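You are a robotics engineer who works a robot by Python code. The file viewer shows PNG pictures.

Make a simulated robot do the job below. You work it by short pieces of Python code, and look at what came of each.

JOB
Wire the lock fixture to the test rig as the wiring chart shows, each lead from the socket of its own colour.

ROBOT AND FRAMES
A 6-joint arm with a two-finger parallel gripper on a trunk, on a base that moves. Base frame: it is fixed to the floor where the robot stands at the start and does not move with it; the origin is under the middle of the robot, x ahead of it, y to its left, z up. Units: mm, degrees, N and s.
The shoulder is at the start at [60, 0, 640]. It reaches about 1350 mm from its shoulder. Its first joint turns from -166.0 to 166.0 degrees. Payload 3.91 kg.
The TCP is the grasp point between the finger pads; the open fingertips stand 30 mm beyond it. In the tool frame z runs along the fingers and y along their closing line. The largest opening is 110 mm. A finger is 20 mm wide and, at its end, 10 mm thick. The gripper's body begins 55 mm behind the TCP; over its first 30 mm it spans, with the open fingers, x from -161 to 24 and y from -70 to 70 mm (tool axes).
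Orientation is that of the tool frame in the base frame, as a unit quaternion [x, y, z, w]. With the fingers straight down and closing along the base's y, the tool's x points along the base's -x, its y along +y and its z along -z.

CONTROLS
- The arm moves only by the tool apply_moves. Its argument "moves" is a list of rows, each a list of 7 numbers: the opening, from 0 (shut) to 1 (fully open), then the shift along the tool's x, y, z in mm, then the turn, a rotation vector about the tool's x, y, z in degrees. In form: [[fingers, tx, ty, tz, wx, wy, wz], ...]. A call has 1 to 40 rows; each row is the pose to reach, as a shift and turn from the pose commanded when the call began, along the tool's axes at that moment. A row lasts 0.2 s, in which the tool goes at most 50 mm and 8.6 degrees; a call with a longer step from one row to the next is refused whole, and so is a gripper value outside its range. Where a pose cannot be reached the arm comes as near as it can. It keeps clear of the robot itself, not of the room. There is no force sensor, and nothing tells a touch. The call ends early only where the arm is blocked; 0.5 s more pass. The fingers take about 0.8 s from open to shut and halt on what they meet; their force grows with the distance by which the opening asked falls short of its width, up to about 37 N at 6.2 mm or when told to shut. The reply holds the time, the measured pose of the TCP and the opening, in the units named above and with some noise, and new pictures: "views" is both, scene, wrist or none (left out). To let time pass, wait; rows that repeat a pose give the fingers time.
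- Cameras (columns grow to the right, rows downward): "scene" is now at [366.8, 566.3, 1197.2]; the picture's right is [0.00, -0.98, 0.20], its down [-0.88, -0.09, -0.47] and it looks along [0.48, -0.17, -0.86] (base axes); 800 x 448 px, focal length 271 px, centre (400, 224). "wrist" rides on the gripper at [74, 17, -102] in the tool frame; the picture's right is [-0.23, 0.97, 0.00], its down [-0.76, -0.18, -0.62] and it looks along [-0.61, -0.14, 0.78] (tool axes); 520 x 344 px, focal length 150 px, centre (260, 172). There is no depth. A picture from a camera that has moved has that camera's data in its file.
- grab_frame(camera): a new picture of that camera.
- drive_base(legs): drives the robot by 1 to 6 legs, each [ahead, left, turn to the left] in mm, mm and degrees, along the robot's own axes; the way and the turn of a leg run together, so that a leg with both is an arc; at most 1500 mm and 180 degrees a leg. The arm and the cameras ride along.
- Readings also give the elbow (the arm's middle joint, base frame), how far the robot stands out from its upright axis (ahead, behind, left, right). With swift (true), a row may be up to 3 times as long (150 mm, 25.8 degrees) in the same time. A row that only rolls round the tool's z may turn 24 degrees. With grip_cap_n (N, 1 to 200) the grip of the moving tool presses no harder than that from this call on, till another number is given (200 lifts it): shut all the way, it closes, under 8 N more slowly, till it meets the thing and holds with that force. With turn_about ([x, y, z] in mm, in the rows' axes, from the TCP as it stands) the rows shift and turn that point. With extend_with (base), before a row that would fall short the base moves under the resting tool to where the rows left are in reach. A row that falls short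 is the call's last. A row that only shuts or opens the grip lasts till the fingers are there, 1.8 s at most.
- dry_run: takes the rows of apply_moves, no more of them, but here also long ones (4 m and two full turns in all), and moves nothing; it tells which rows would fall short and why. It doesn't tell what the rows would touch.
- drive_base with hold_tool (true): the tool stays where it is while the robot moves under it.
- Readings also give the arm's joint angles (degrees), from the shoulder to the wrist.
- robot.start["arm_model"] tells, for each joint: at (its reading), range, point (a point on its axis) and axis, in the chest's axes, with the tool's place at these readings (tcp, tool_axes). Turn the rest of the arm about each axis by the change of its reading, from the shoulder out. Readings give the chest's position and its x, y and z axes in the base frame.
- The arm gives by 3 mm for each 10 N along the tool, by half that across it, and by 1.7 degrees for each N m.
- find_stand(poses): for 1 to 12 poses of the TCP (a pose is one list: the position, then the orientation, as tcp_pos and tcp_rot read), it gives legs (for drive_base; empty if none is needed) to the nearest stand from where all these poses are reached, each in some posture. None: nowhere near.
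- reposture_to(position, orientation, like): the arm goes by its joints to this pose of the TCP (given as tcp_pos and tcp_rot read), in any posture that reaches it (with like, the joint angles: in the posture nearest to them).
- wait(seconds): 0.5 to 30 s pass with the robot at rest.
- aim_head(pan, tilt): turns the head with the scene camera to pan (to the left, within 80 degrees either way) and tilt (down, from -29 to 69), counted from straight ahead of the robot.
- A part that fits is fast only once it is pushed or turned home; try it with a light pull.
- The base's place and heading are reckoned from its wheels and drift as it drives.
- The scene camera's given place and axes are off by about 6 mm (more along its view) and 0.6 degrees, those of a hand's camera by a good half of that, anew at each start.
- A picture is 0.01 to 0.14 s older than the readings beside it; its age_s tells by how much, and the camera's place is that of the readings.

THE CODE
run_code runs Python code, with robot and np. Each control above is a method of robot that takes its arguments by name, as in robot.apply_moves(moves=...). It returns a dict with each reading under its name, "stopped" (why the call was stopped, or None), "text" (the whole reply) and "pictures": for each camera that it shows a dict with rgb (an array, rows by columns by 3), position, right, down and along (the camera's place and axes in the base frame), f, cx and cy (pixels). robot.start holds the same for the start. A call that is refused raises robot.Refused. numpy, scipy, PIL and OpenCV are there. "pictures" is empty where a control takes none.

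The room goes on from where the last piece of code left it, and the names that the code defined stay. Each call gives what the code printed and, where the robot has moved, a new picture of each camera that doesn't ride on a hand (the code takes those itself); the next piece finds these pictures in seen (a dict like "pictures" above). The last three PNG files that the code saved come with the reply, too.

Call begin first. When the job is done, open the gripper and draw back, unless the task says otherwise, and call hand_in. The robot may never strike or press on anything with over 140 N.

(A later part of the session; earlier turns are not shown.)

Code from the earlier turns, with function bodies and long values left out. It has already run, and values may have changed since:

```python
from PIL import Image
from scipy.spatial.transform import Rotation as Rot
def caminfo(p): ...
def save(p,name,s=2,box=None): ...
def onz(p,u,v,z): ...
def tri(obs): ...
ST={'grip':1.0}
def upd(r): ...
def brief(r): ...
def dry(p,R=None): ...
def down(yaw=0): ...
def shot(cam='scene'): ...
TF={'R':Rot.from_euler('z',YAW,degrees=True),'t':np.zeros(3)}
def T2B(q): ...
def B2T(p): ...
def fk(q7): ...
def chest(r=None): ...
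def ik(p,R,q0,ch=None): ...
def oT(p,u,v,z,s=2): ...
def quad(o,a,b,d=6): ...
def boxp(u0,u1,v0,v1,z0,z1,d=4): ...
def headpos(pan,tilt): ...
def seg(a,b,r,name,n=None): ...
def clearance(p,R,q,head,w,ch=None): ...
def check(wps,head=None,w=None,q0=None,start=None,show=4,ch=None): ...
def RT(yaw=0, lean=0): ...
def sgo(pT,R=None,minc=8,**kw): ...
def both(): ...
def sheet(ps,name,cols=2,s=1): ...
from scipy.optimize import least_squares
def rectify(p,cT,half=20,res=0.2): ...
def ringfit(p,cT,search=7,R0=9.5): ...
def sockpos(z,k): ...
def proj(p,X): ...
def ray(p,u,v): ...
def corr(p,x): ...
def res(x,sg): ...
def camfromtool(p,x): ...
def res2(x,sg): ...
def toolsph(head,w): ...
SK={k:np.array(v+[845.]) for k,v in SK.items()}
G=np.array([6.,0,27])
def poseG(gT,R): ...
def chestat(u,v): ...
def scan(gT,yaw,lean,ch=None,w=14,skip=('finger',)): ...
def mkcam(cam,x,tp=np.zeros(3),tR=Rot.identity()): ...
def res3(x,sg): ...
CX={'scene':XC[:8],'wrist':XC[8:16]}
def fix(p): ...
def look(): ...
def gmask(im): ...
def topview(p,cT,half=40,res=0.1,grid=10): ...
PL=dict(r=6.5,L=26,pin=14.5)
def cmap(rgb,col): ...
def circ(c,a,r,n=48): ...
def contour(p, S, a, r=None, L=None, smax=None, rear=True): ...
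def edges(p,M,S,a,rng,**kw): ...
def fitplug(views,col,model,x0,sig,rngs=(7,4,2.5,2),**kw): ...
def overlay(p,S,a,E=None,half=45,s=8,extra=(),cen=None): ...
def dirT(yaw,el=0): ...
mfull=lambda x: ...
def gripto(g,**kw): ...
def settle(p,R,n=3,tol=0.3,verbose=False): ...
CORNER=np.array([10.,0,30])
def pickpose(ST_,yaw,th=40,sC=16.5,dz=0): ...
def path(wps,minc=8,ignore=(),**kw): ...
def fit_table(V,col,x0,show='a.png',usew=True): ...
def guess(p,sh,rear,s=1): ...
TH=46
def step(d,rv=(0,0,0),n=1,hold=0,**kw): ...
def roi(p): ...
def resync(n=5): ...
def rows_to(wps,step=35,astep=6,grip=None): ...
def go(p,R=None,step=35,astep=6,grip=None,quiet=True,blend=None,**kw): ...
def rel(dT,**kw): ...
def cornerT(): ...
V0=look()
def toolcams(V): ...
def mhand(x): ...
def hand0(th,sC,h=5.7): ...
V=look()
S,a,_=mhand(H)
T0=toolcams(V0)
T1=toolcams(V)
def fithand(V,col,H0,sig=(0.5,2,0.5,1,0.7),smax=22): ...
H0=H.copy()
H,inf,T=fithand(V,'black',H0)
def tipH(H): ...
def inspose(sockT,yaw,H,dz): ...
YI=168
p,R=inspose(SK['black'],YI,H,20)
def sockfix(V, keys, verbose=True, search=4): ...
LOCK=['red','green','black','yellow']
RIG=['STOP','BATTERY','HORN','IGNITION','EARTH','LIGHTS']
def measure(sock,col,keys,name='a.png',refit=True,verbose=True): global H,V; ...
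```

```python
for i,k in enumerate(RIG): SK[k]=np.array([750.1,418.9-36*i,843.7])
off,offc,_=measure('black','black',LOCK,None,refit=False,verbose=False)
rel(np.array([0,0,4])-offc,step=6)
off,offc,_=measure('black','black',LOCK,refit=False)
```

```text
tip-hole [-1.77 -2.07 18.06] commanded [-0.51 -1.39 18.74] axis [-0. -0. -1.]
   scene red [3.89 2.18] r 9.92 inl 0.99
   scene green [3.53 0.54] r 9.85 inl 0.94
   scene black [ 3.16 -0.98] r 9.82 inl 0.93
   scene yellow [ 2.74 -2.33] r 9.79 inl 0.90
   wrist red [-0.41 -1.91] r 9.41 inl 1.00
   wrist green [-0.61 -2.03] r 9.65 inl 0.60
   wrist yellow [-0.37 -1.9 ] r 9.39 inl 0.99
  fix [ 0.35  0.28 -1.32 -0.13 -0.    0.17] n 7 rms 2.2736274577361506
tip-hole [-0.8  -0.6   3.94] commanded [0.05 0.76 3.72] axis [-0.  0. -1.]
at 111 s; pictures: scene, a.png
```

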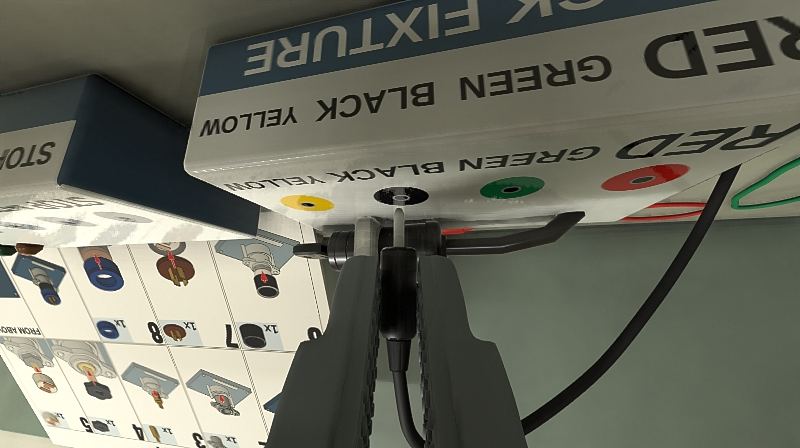

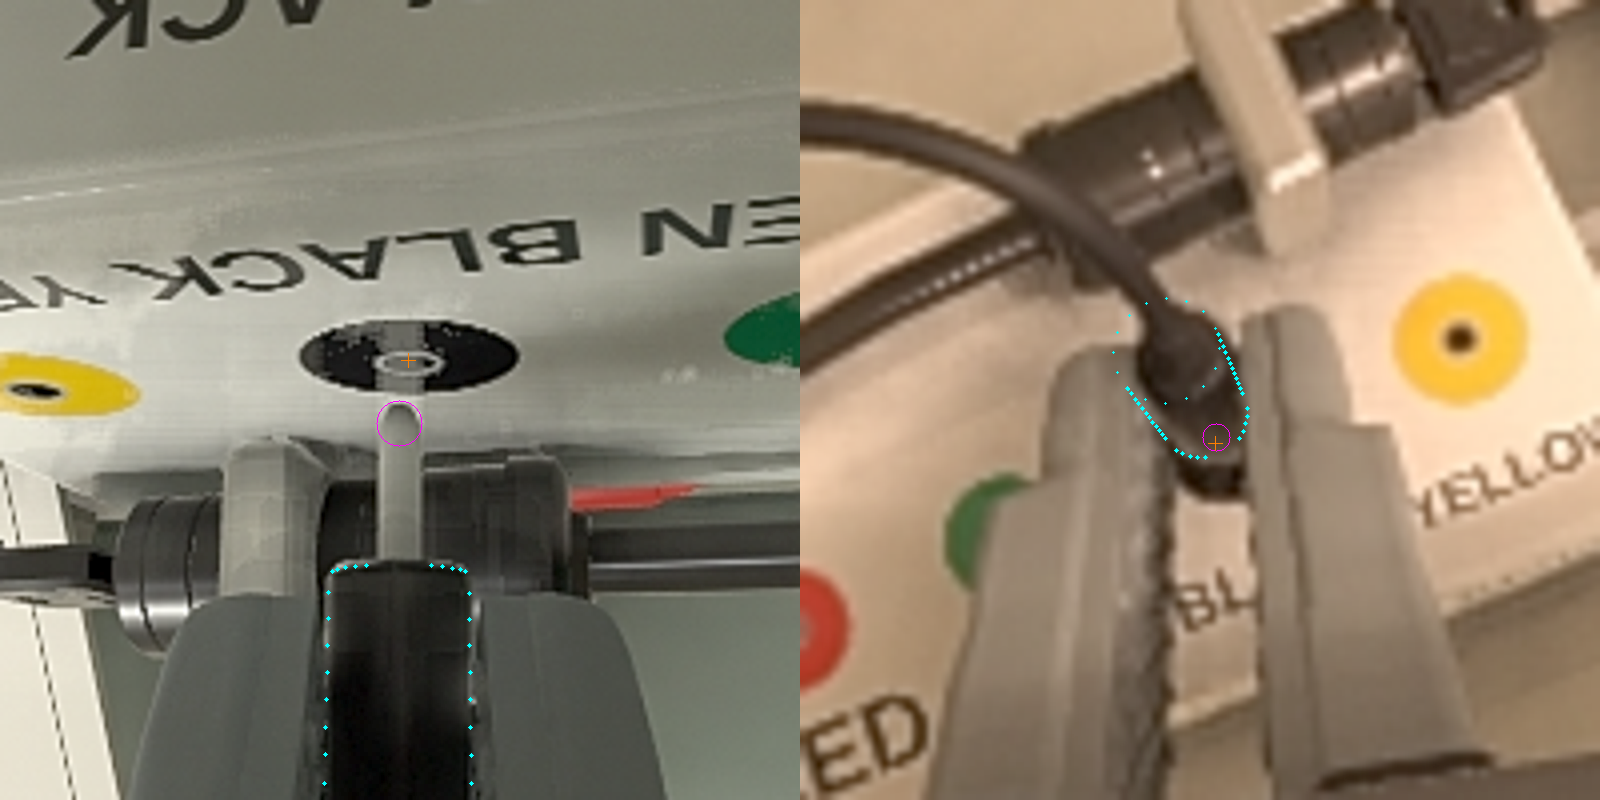

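```python
EXTRA=[V]
def descend(offc,zs,stop=3.0):
    base=ST['cp']-TF['R'].apply(offc)
    for z in zs:
        go(base+[0,0,z],step=2.5,blend=0); print('z',z,'err',ST['err'],'w',ST['w'])
        if ST['err'][2]>stop: break
    return base
base=descend(offc,[1,-2,-5])
off,offc2,_=measure('black','black',LOCK,refit=False,verbose=False)
```

```text
z 1 err [-1.47 -0.56 -0.3 ] w 10.6
z -2 err [-0.15 -0.53  0.5 ] w 10.6
z -5 err [-0.59 -0.77  3.1 ] w 10.6
tip-hole [-0.82 -1.65 -1.13] commanded [-0.75 -1.04 -4.48] axis [ 0.01  0.   -1.  ]
at 114 s; pictures: scene, a.png
```

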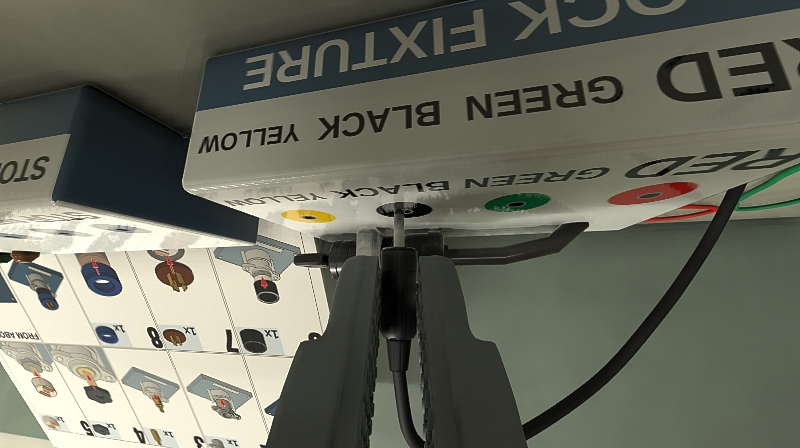

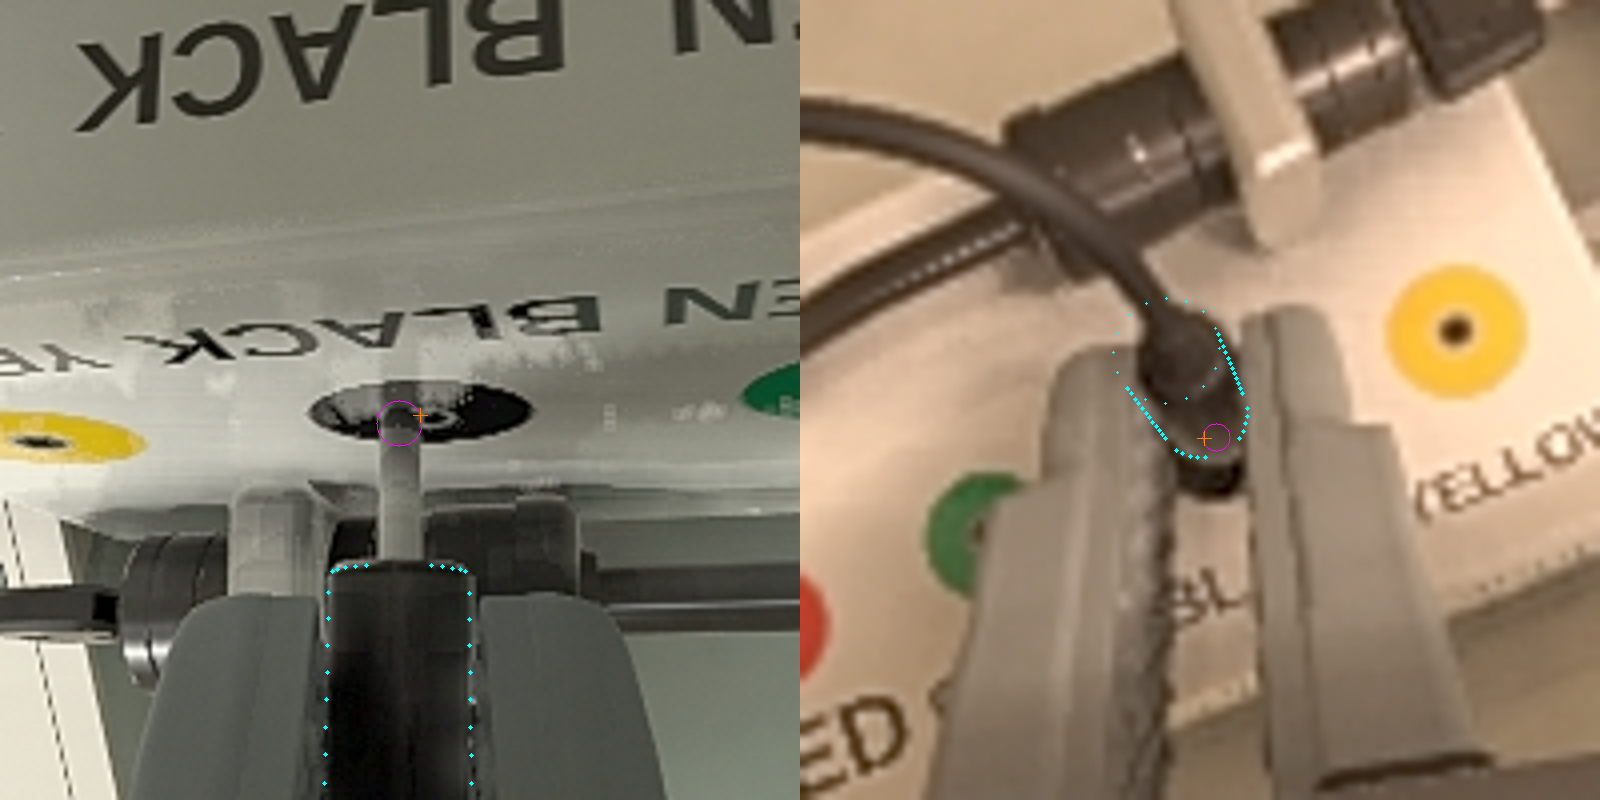

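```python
EXTRA.append(V)
go(base+[0,0,-1.5],blend=0)
base=base+TF['R'].apply([0.7,1.3,0])
go(base+[0,0,-1.8],blend=0); print(ST['err'])
go(base+[0,0,-4],blend=0); print(ST['err'])
off,offc2,_=measure('black','black',LOCK,refit=False,verbose=False)
```

```text
[ 0.84  0.27 -0.1 ]
[ 0.05 -0.33  0.4 ]
tip-hole [ 0.81  1.34 -2.58] commanded [ 0.66  1.56 -2.92] axis [ 0.01  0.   -1.  ]
at 116 s; pictures: scene, a.png
```

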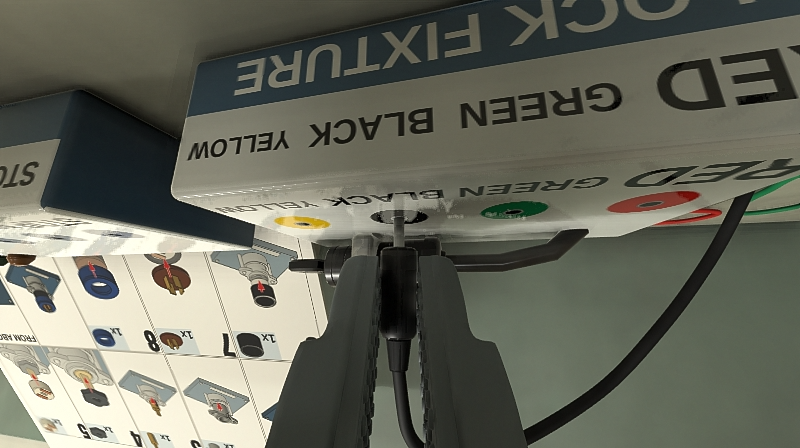

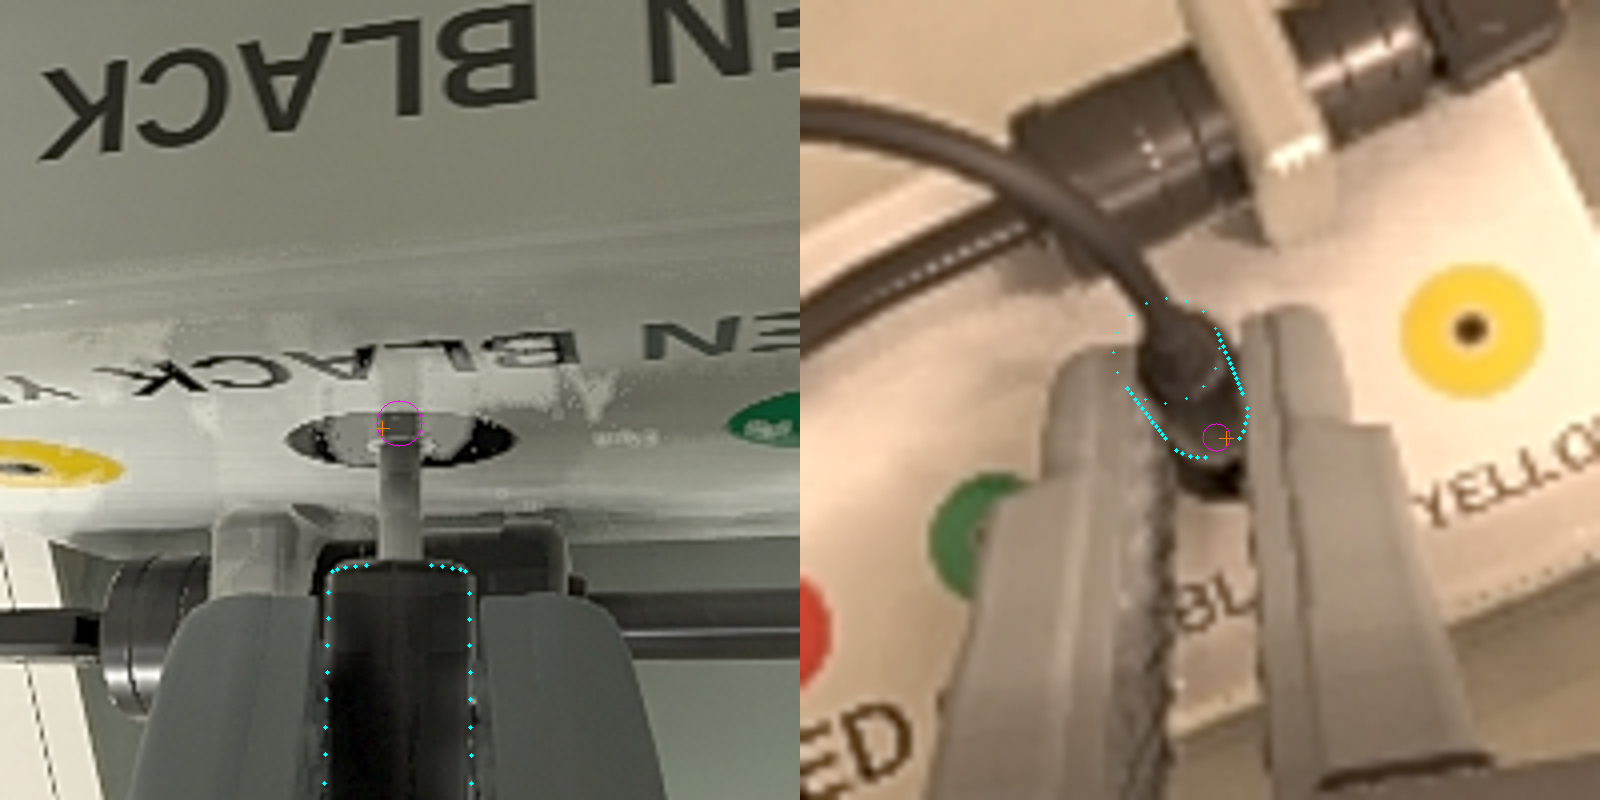

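```python
for z in (-7,-10,-12.5):
    go(base+[0,0,z],step=2.5,blend=0); print('z',z,'err',ST['err'],'w',ST['w'])
    if ST['err'][2]>3: break
V=look(); save(V[0],'a.png',4,(280,160,520,360))
```

```text
z -7 err [ 0.86 -0.34 -1.2 ] w 10.6
z -10 err [ 1.28 -0.19  1.4 ] w 10.6
z -12.5 err [-0.1  -0.72  1.6 ] w 10.6
at 119 s; pictures: scene, a.png
```

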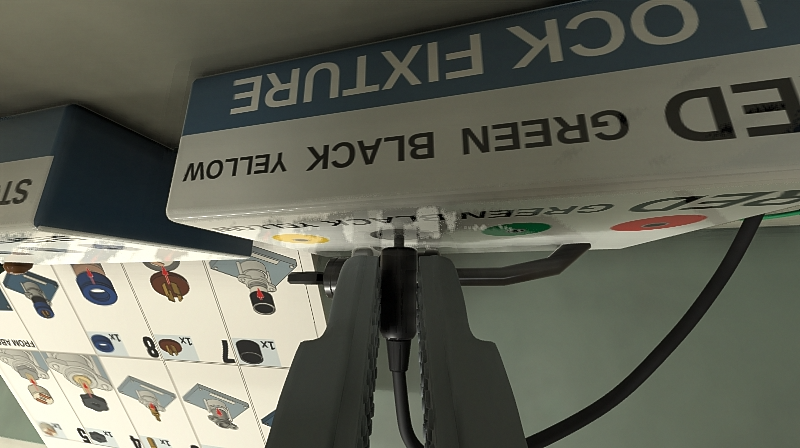

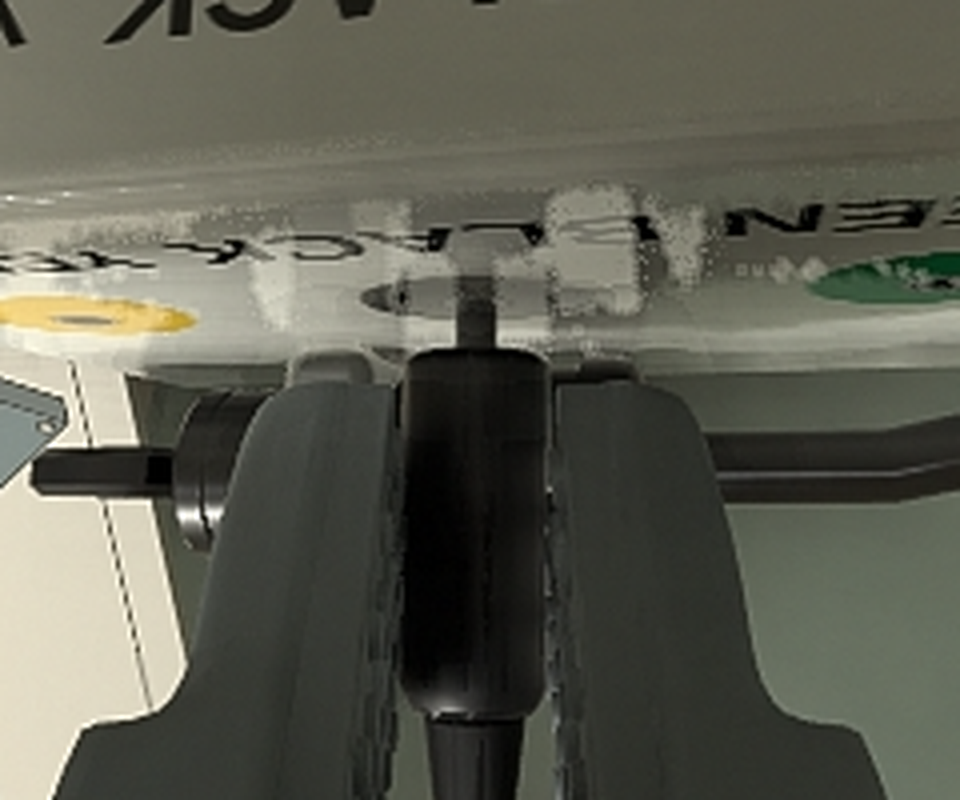

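```python
go(base+[0,0,-14.5],step=2.5,blend=0); print(ST['err'])
go(base+[0,0,-13],step=2.5,blend=0); print(ST['err'])
gripto(0.22)
V=look(); save(V[0],'a.png',4,(280,160,520,360))
go(ST['cp']+ST['cR'].apply([0,0,-25])+[0,0,8],step=10)
go(ST['cp']+ST['cR'].apply([0,0,-40])+[0,0,30],step=20)
V=look(); save(V[1],'b.png',3); save(V[0],'c.png',2)
```

```text
[ 0.24 -1.17  3.5 ]
[ 0.7  -0.02  0.1 ]
at 124 s; pictures: scene, a.png, b.png, c.png
```

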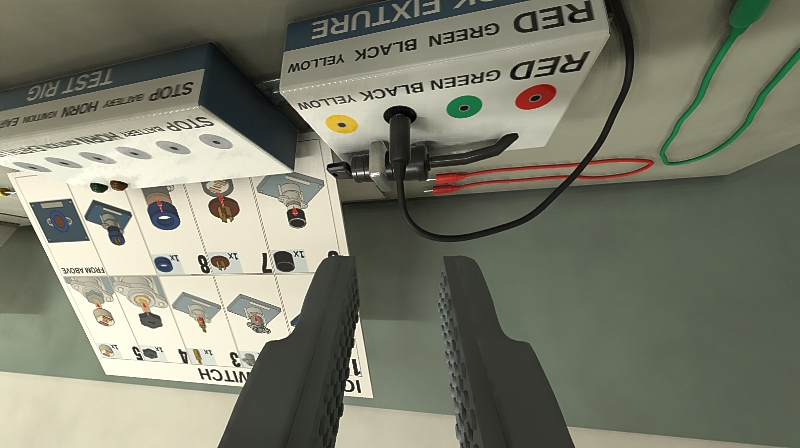

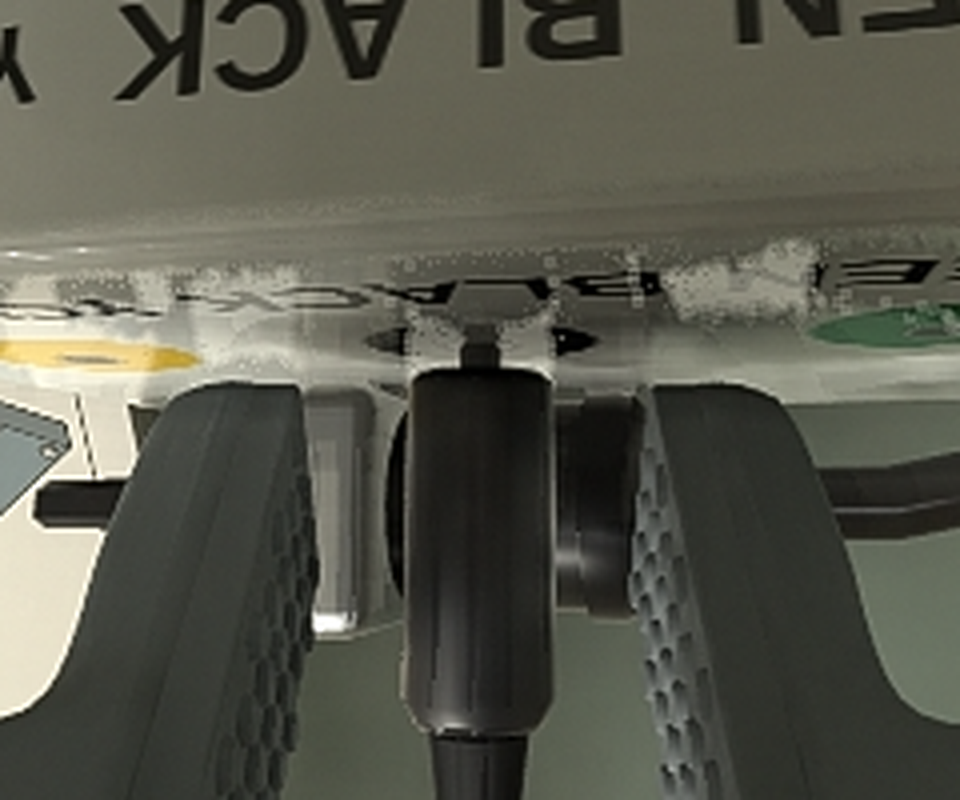

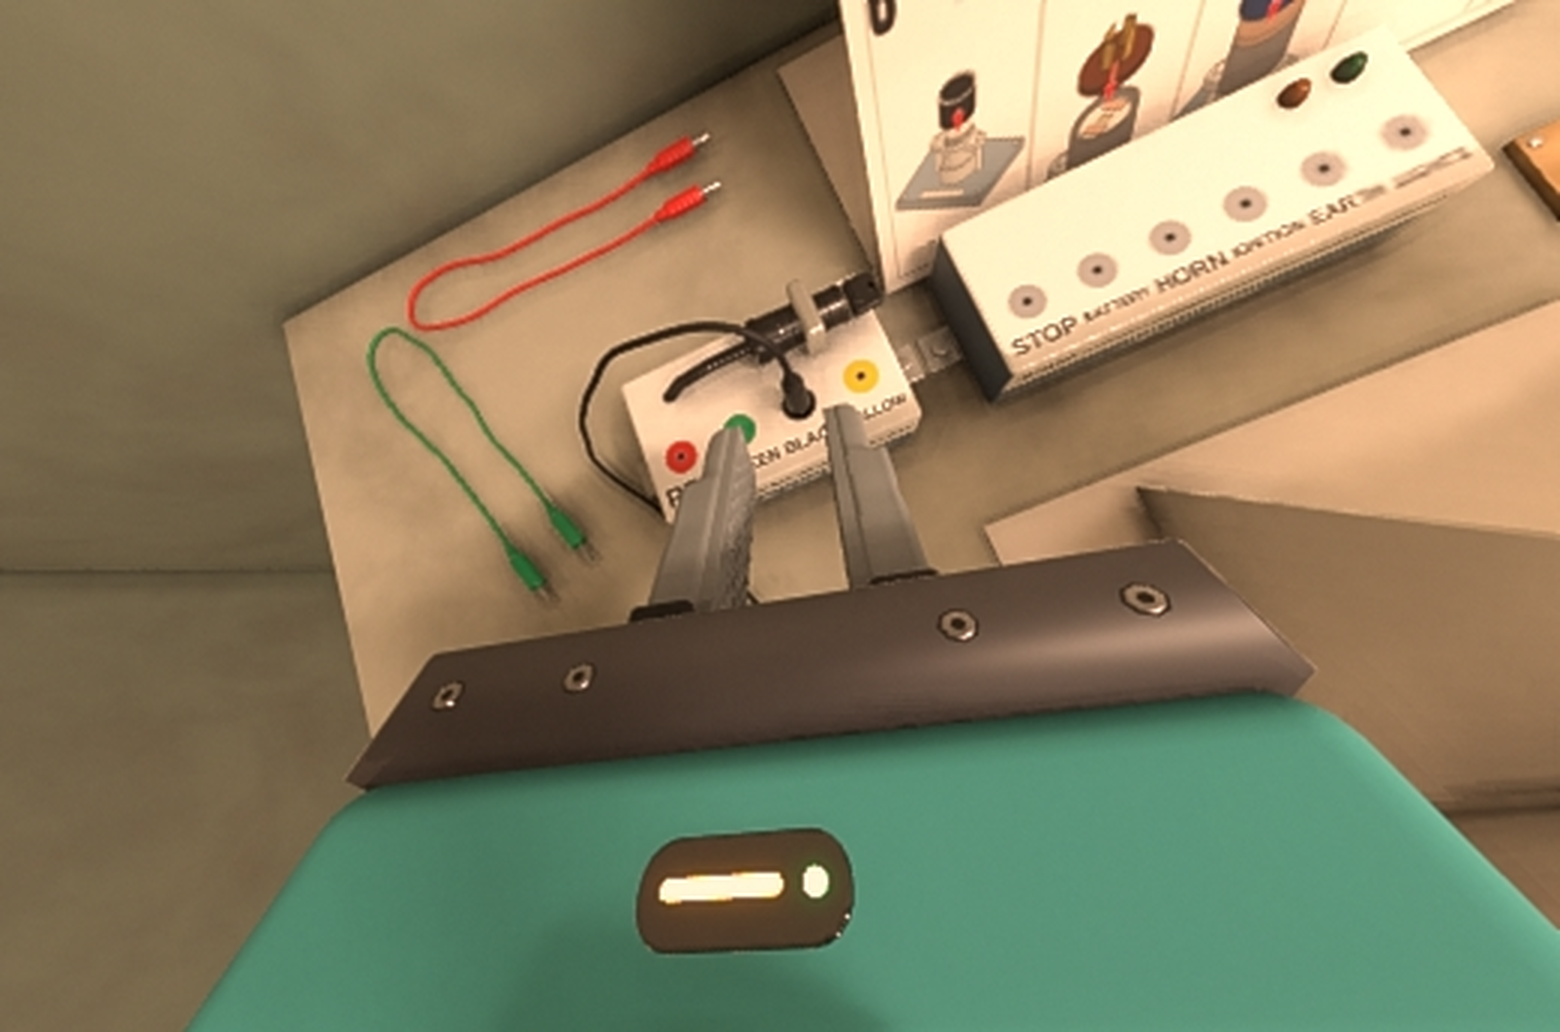

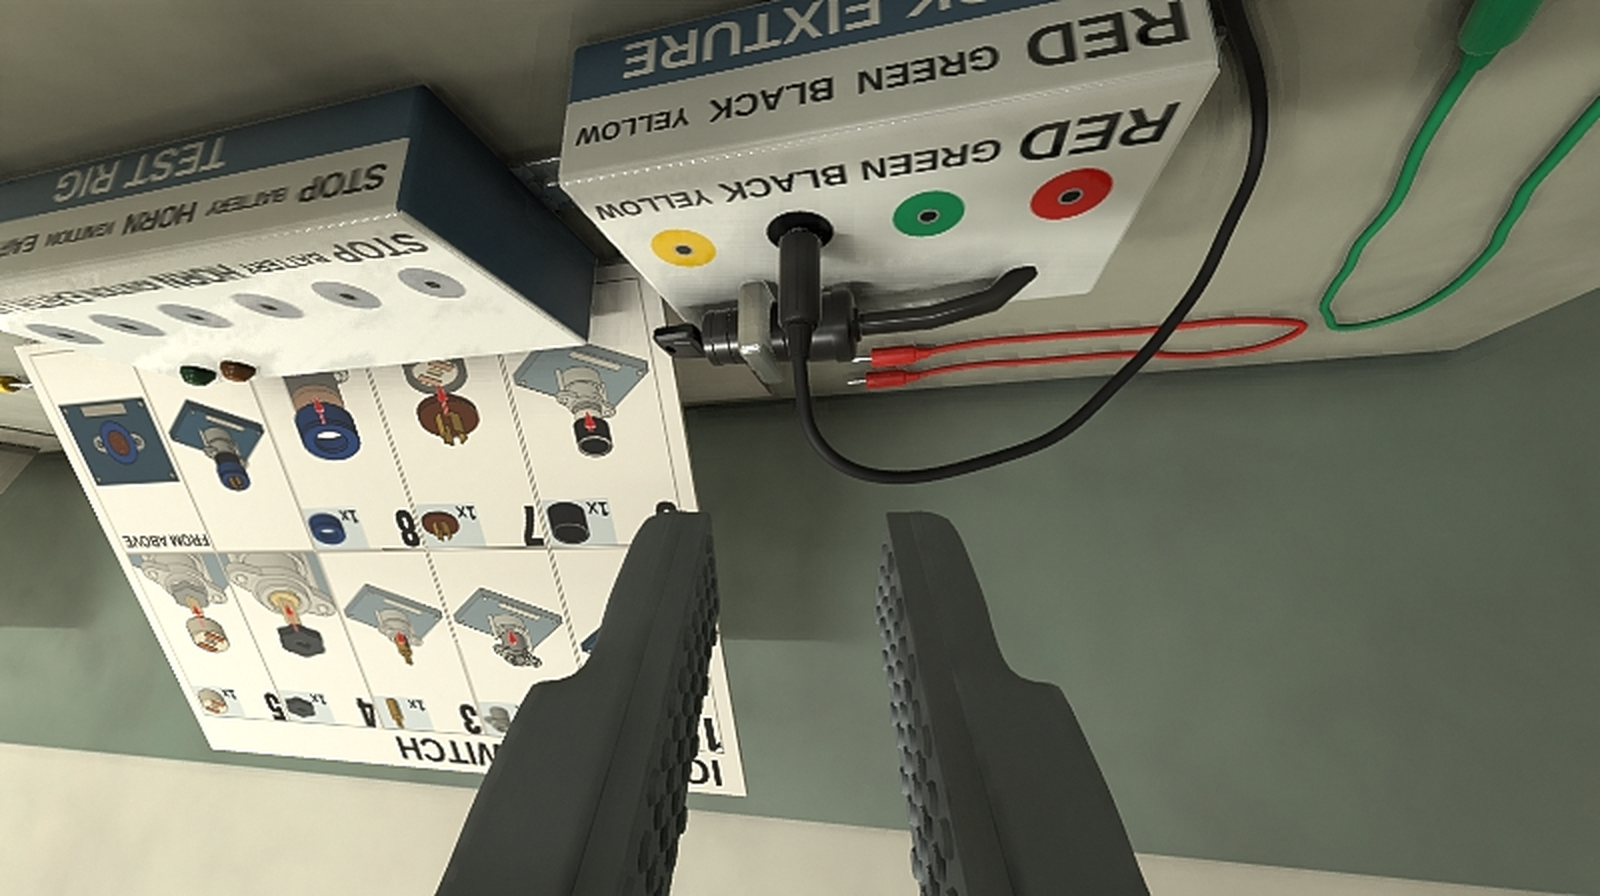

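```python
gripto(0.18)
TIP=np.array([0,0,30.])
def tipspose(T,R): return T2B(T)-R.apply(TIP),R
path([(T2B([690,640,1020]),RT(150,-10)),(T2B([720,650,1020]),RT(30)),(T2B([740,620,1020]),RT(-90)),tipspose([750,520,960],RT(-90)),tipspose([750,520,900],RT(-90))])
V=look(); x,n=sockfix(V,LOCK+['STOP']); save(V[0],'a.png',2); save(V[1],'b.png',3)
```

```text
qend [-19.   1. 104.  -0.  75. 109.] margin 30 [('finger/lock', 19), ('body/chart', 45), ('fore/chart', 54), ('finger/lockbox', 55)]
   scene red [ 1.16 -1.42] r 9.53 inl 0.68
   scene green [ 0.93 -0.94] r 9.45 inl 0.68
   scene black [ 0.81 -0.59] r 9.51 inl 0.77
   scene yellow [ 0.72 -0.53] r 9.50 inl 1.00
   wrist red [ 0.79 -2.02] r 9.36 inl 1.00
   wrist green [ 0.85 -1.77] r 9.38 inl 1.00
   wrist black [ 0.89 -1.47] r 9.33 inl 0.74
   wrist yellow [ 1.09 -1.41] r 9.32 inl 1.00
  fix [-0.84  0.25 -1.08  0.68  0.05  0.16] n 8 rms 1.1731746180764298
at 138 s; pictures: scene, a.png, b.png
```

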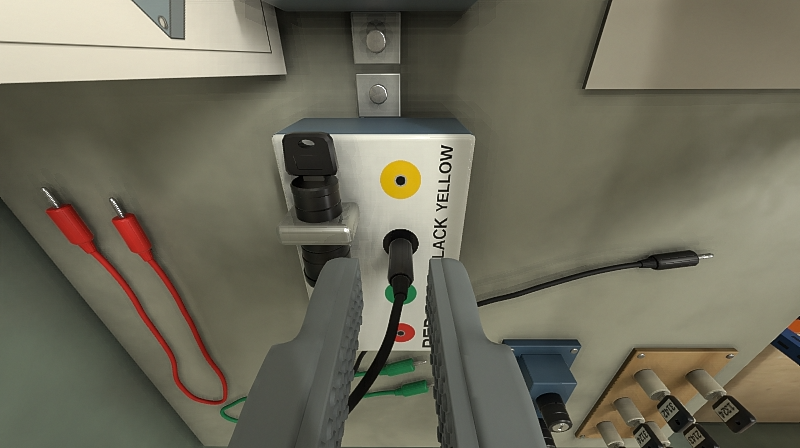

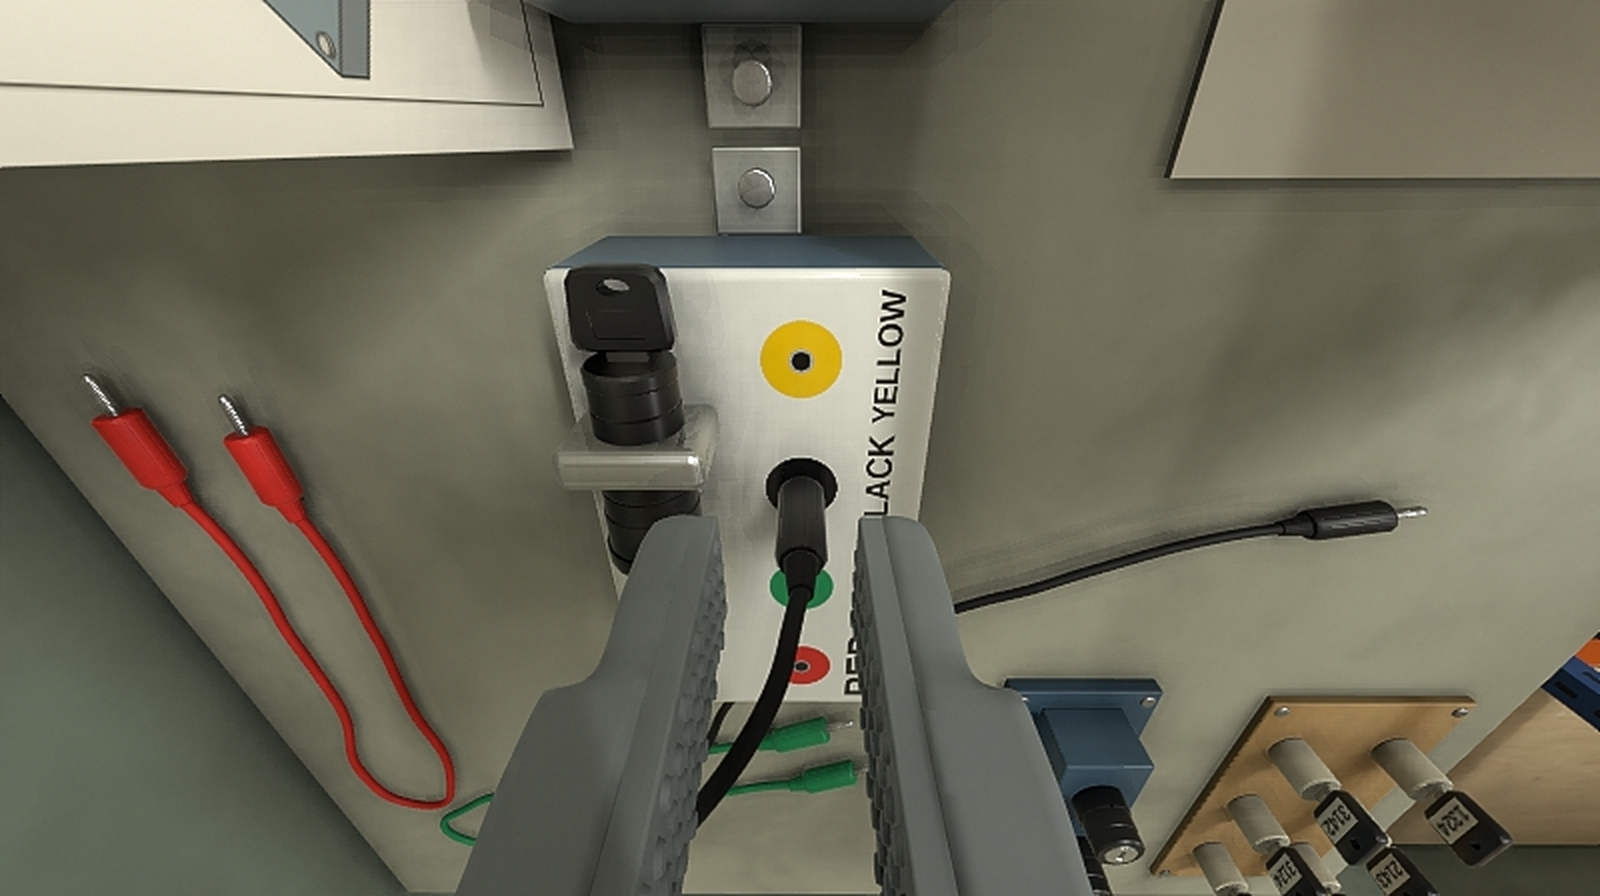

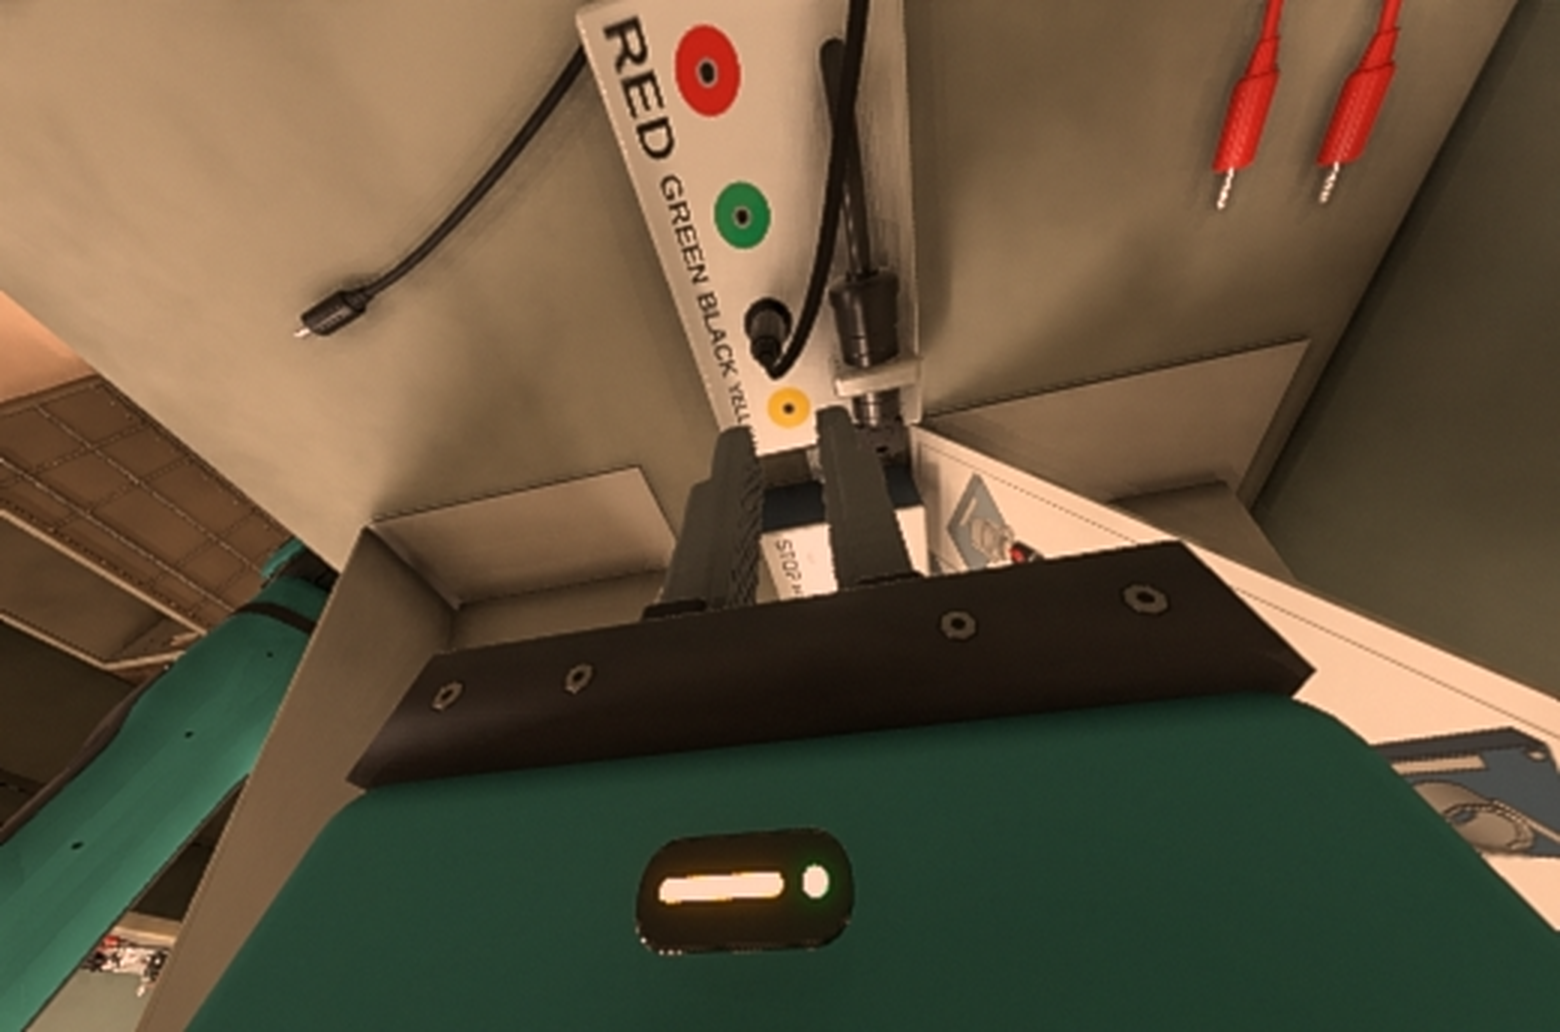

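```python
go(*tipspose([750.5,530,892],RT(-90)),step=10)
go(*tipspose([750.7,545.8,888],RT(-90)),step=8)
go(*tipspose([750.7,545.8,870],RT(-90)),step=8)
go(*tipspose([750.7,545.8,857.5],RT(-90)),step=5); print(ST['err'])
V=look(); x,n=sockfix(V,LOCK+['STOP']); print(B2T(ST['p']+ST['R'].apply(TIP))+x[:3]-SK['black'])
sheet([np.array(Image.fromarray(V[0]['rgb']).crop((280,130,520,400)).resize((720,810),Image.BICUBIC)),np.array(Image.fromarray(V[1]['rgb']).crop((200,60,320,195)).resize((720,810),Image.BICUBIC))],'a.png')
```

```text
[-1.58  1.3   1.5 ]
   scene red [-0.96  2.15] r 9.59 inl 0.67
   scene black [-1.17  1.89] r 9.70 inl 0.73
   scene yellow [-1.29  1.33] r 9.69 inl 1.00
   wrist red [-1.22 -0.45] r 9.45 inl 1.00
   wrist green [-1.14 -0.48] r 9.47 inl 1.00
   wrist black [-1.16 -0.66] r 9.51 inl 0.74
  fix [ 1.16 -0.96 -2.05  0.75  0.02  0.19] n 6 rms 1.4711347366317362
[ 0.38  0.04 13.25]
at 143 s; pictures: scene, a.png
```

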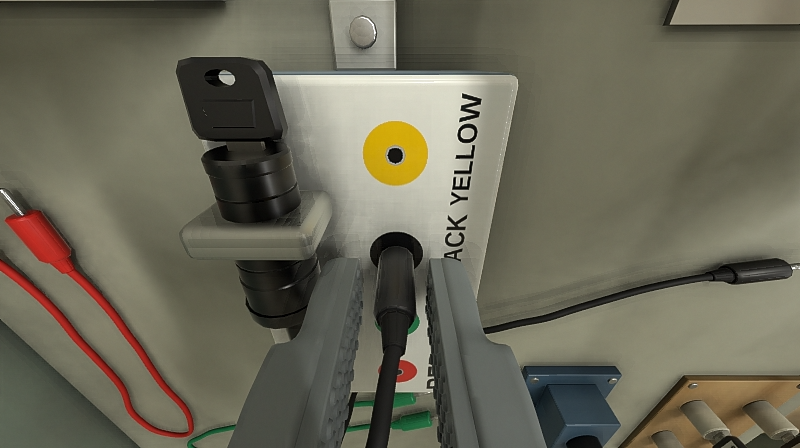

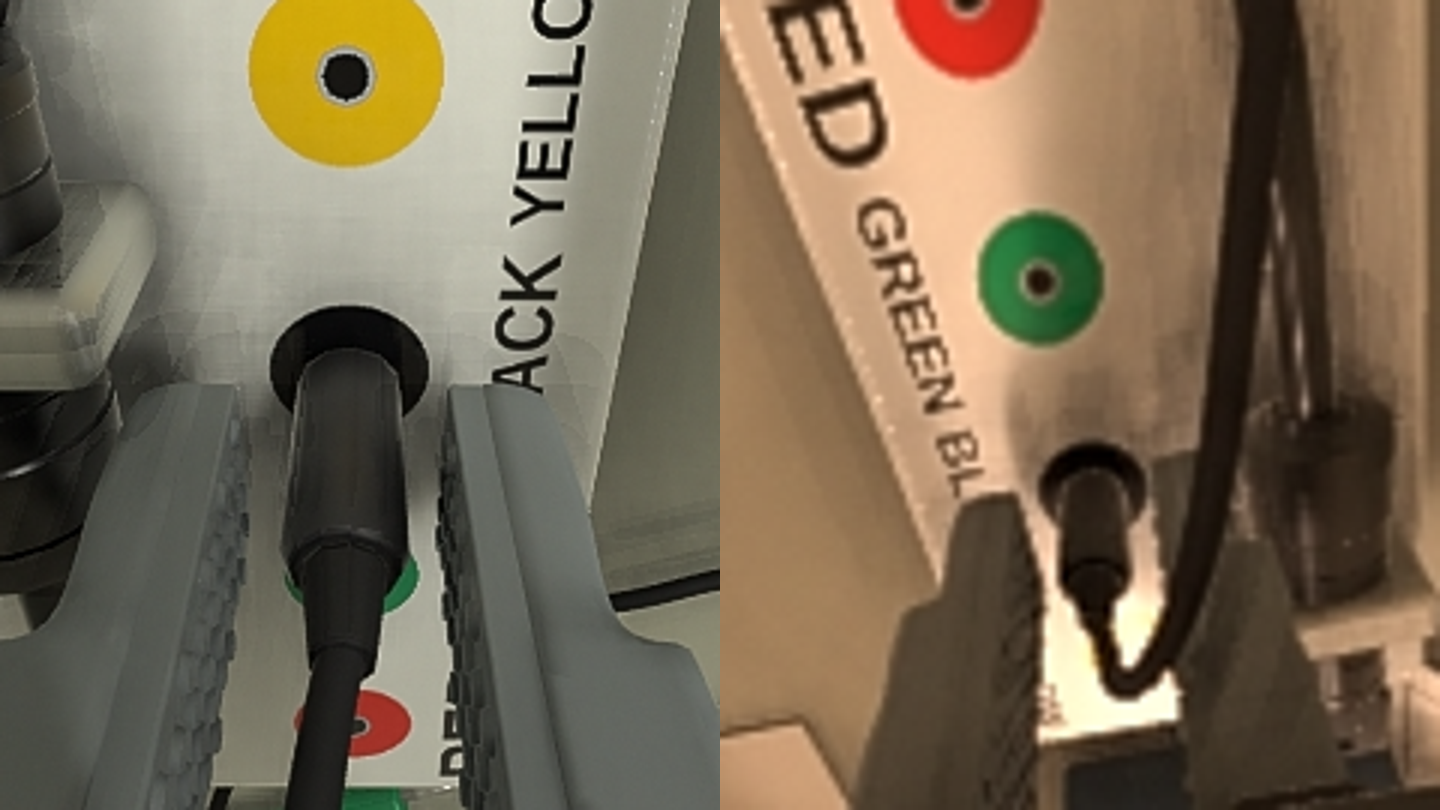

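```python
gripto(0.0); print(ST['w'])
V0=look()
for dz in (4,4,6,14): rel([0,0,dz],step=4,blend=0); print(ST['err'])
V=look()
H0=np.array([0,-0.4,30+13.25-2.5,0,0])
H,inf,T=fithand(V,'black',H0,sig=(0.5,2,2,1,0.5),smax=12); print(H,inf['n'],inf['inl'],inf['med'])
S,a,_=mhand(H); T0=toolcams(V0)
sheet([overlay(T0[0],S,a,half=60,s=6),overlay(T0[1],S,a,half=30,s=12),overlay(T[0],S,a,inf['E'][0],half=60,s=6),overlay(T[1],S,a,half=30,s=12)],'a.png')
```

```text
10.6
[-1.09  1.01 -2.95]
[-0.52  0.03  1.05]
[-1.3  -0.58  0.65]
[ 0.98 -0.07  0.35]
[ 0.14 -0.15 41.03  0.11 -0.75] 34 33 0.11
at 148 s; pictures: scene, a.png
```

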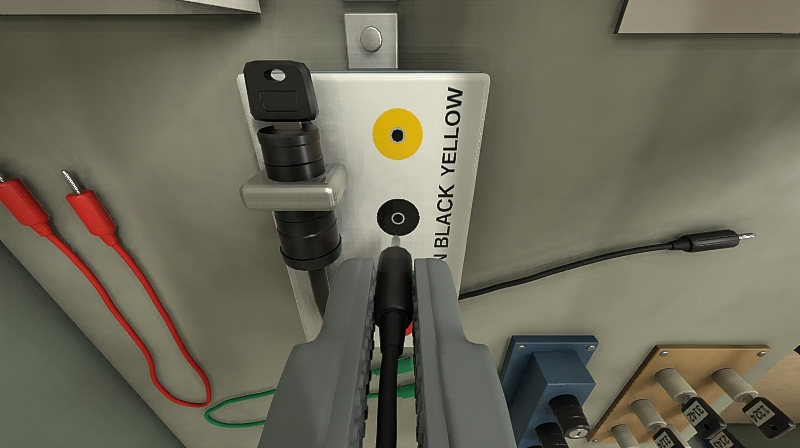

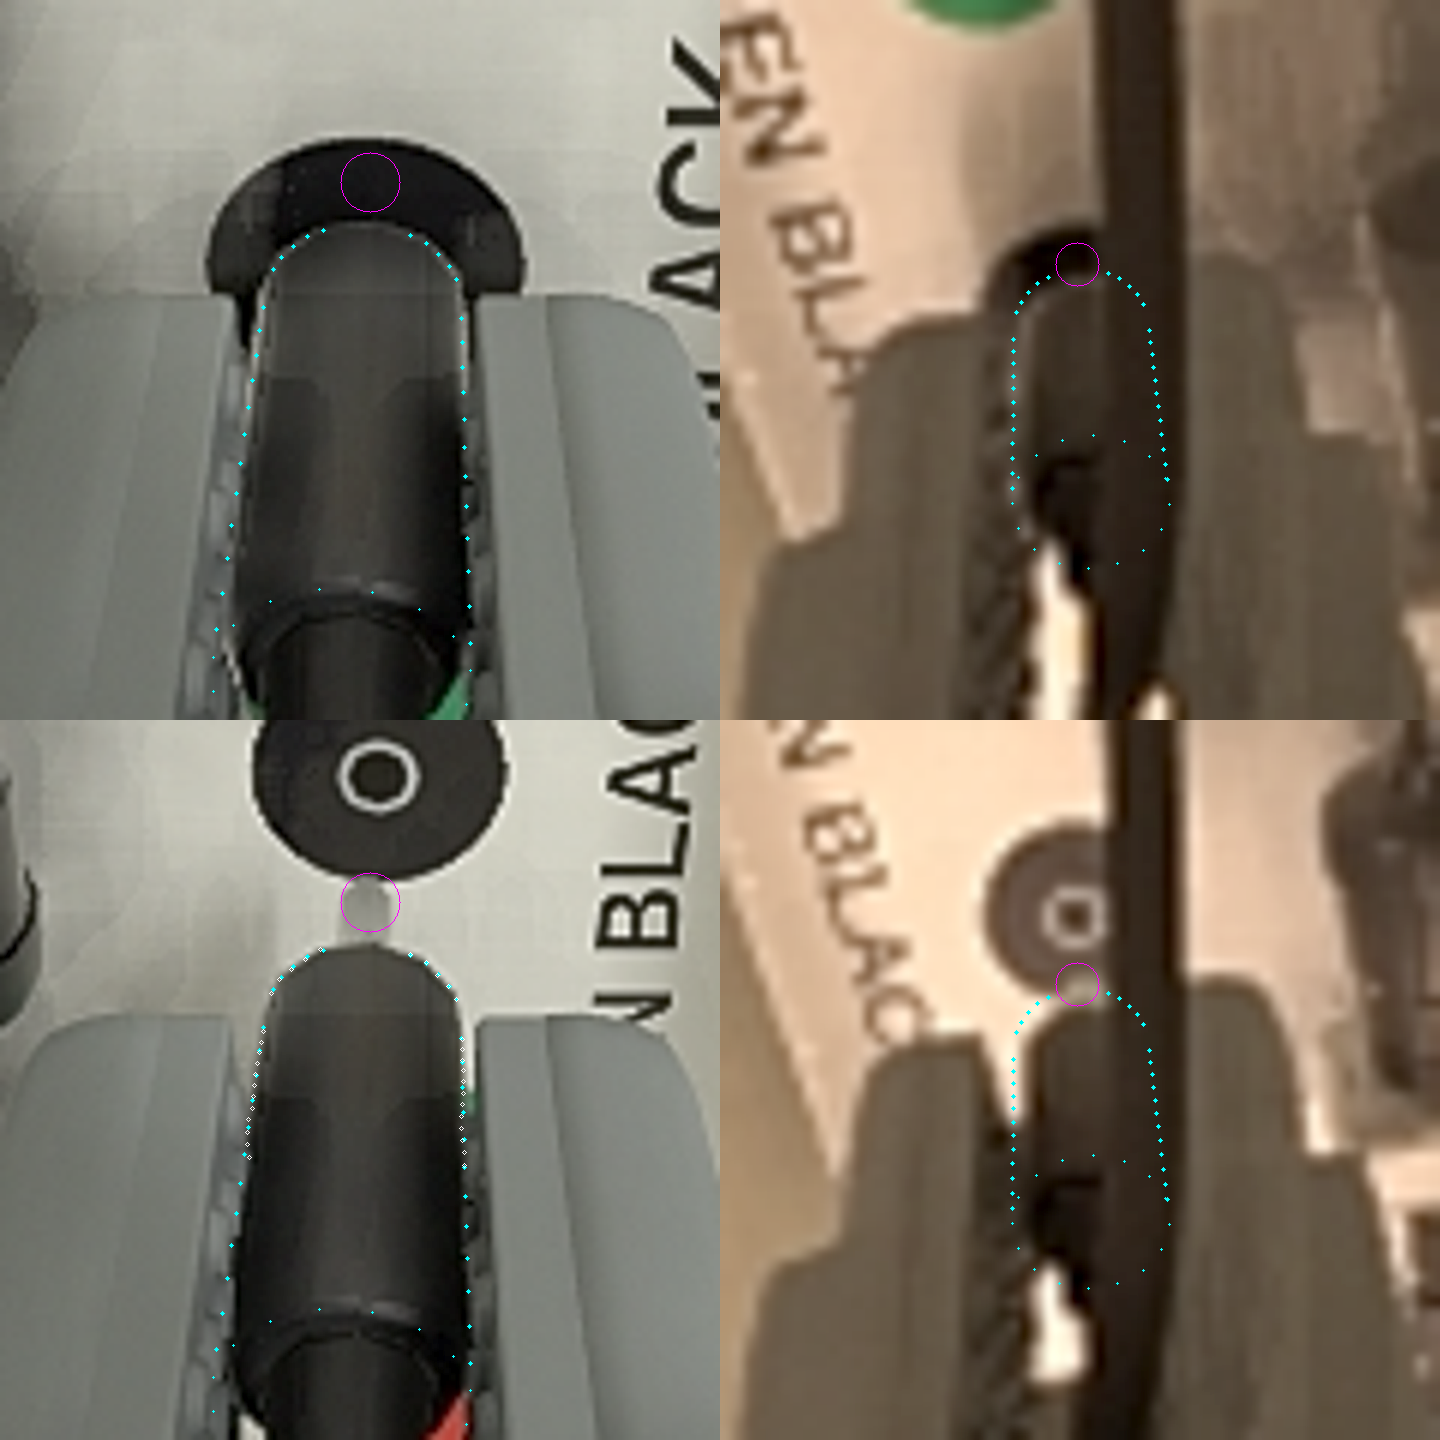

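```python
def hole_in_tool(V,sock,keys):
    x,n=sockfix(V,keys,False); Rt=Rot.from_rotvec(np.radians(x[3:]))*V[0]['tR']
    return Rt.inv().apply(T2B(SK[sock]-x[:3])-V[0]['tp']),Rt.inv().apply([0,0,-1]),n
print(hole_in_tool(V0,'black',LOCK))
H=np.array([0.1,-0.15,41.0,0,0])
path([tipspose([745,546,940],RT(-90)),tipspose([700,540,940],RT(-70)),tipspose([725,480,940],RT(-60)),tipspose([735,400,930],RT(-50))],step=20)
V=look(); save(V[1],'b.png',3)
```

```text
(array([-0.64, -0.28, 43.07]), array([-0.,  0.,  1.]), 4)
qend [ -7.  -4. 106.  -0.  78.  58.] margin 36 [('finger/chart', 28), ('finger/lock', 33), ('body/chart', 34), ('wcam/chart', 50)]
at 155 s; pictures: scene, b.png
```

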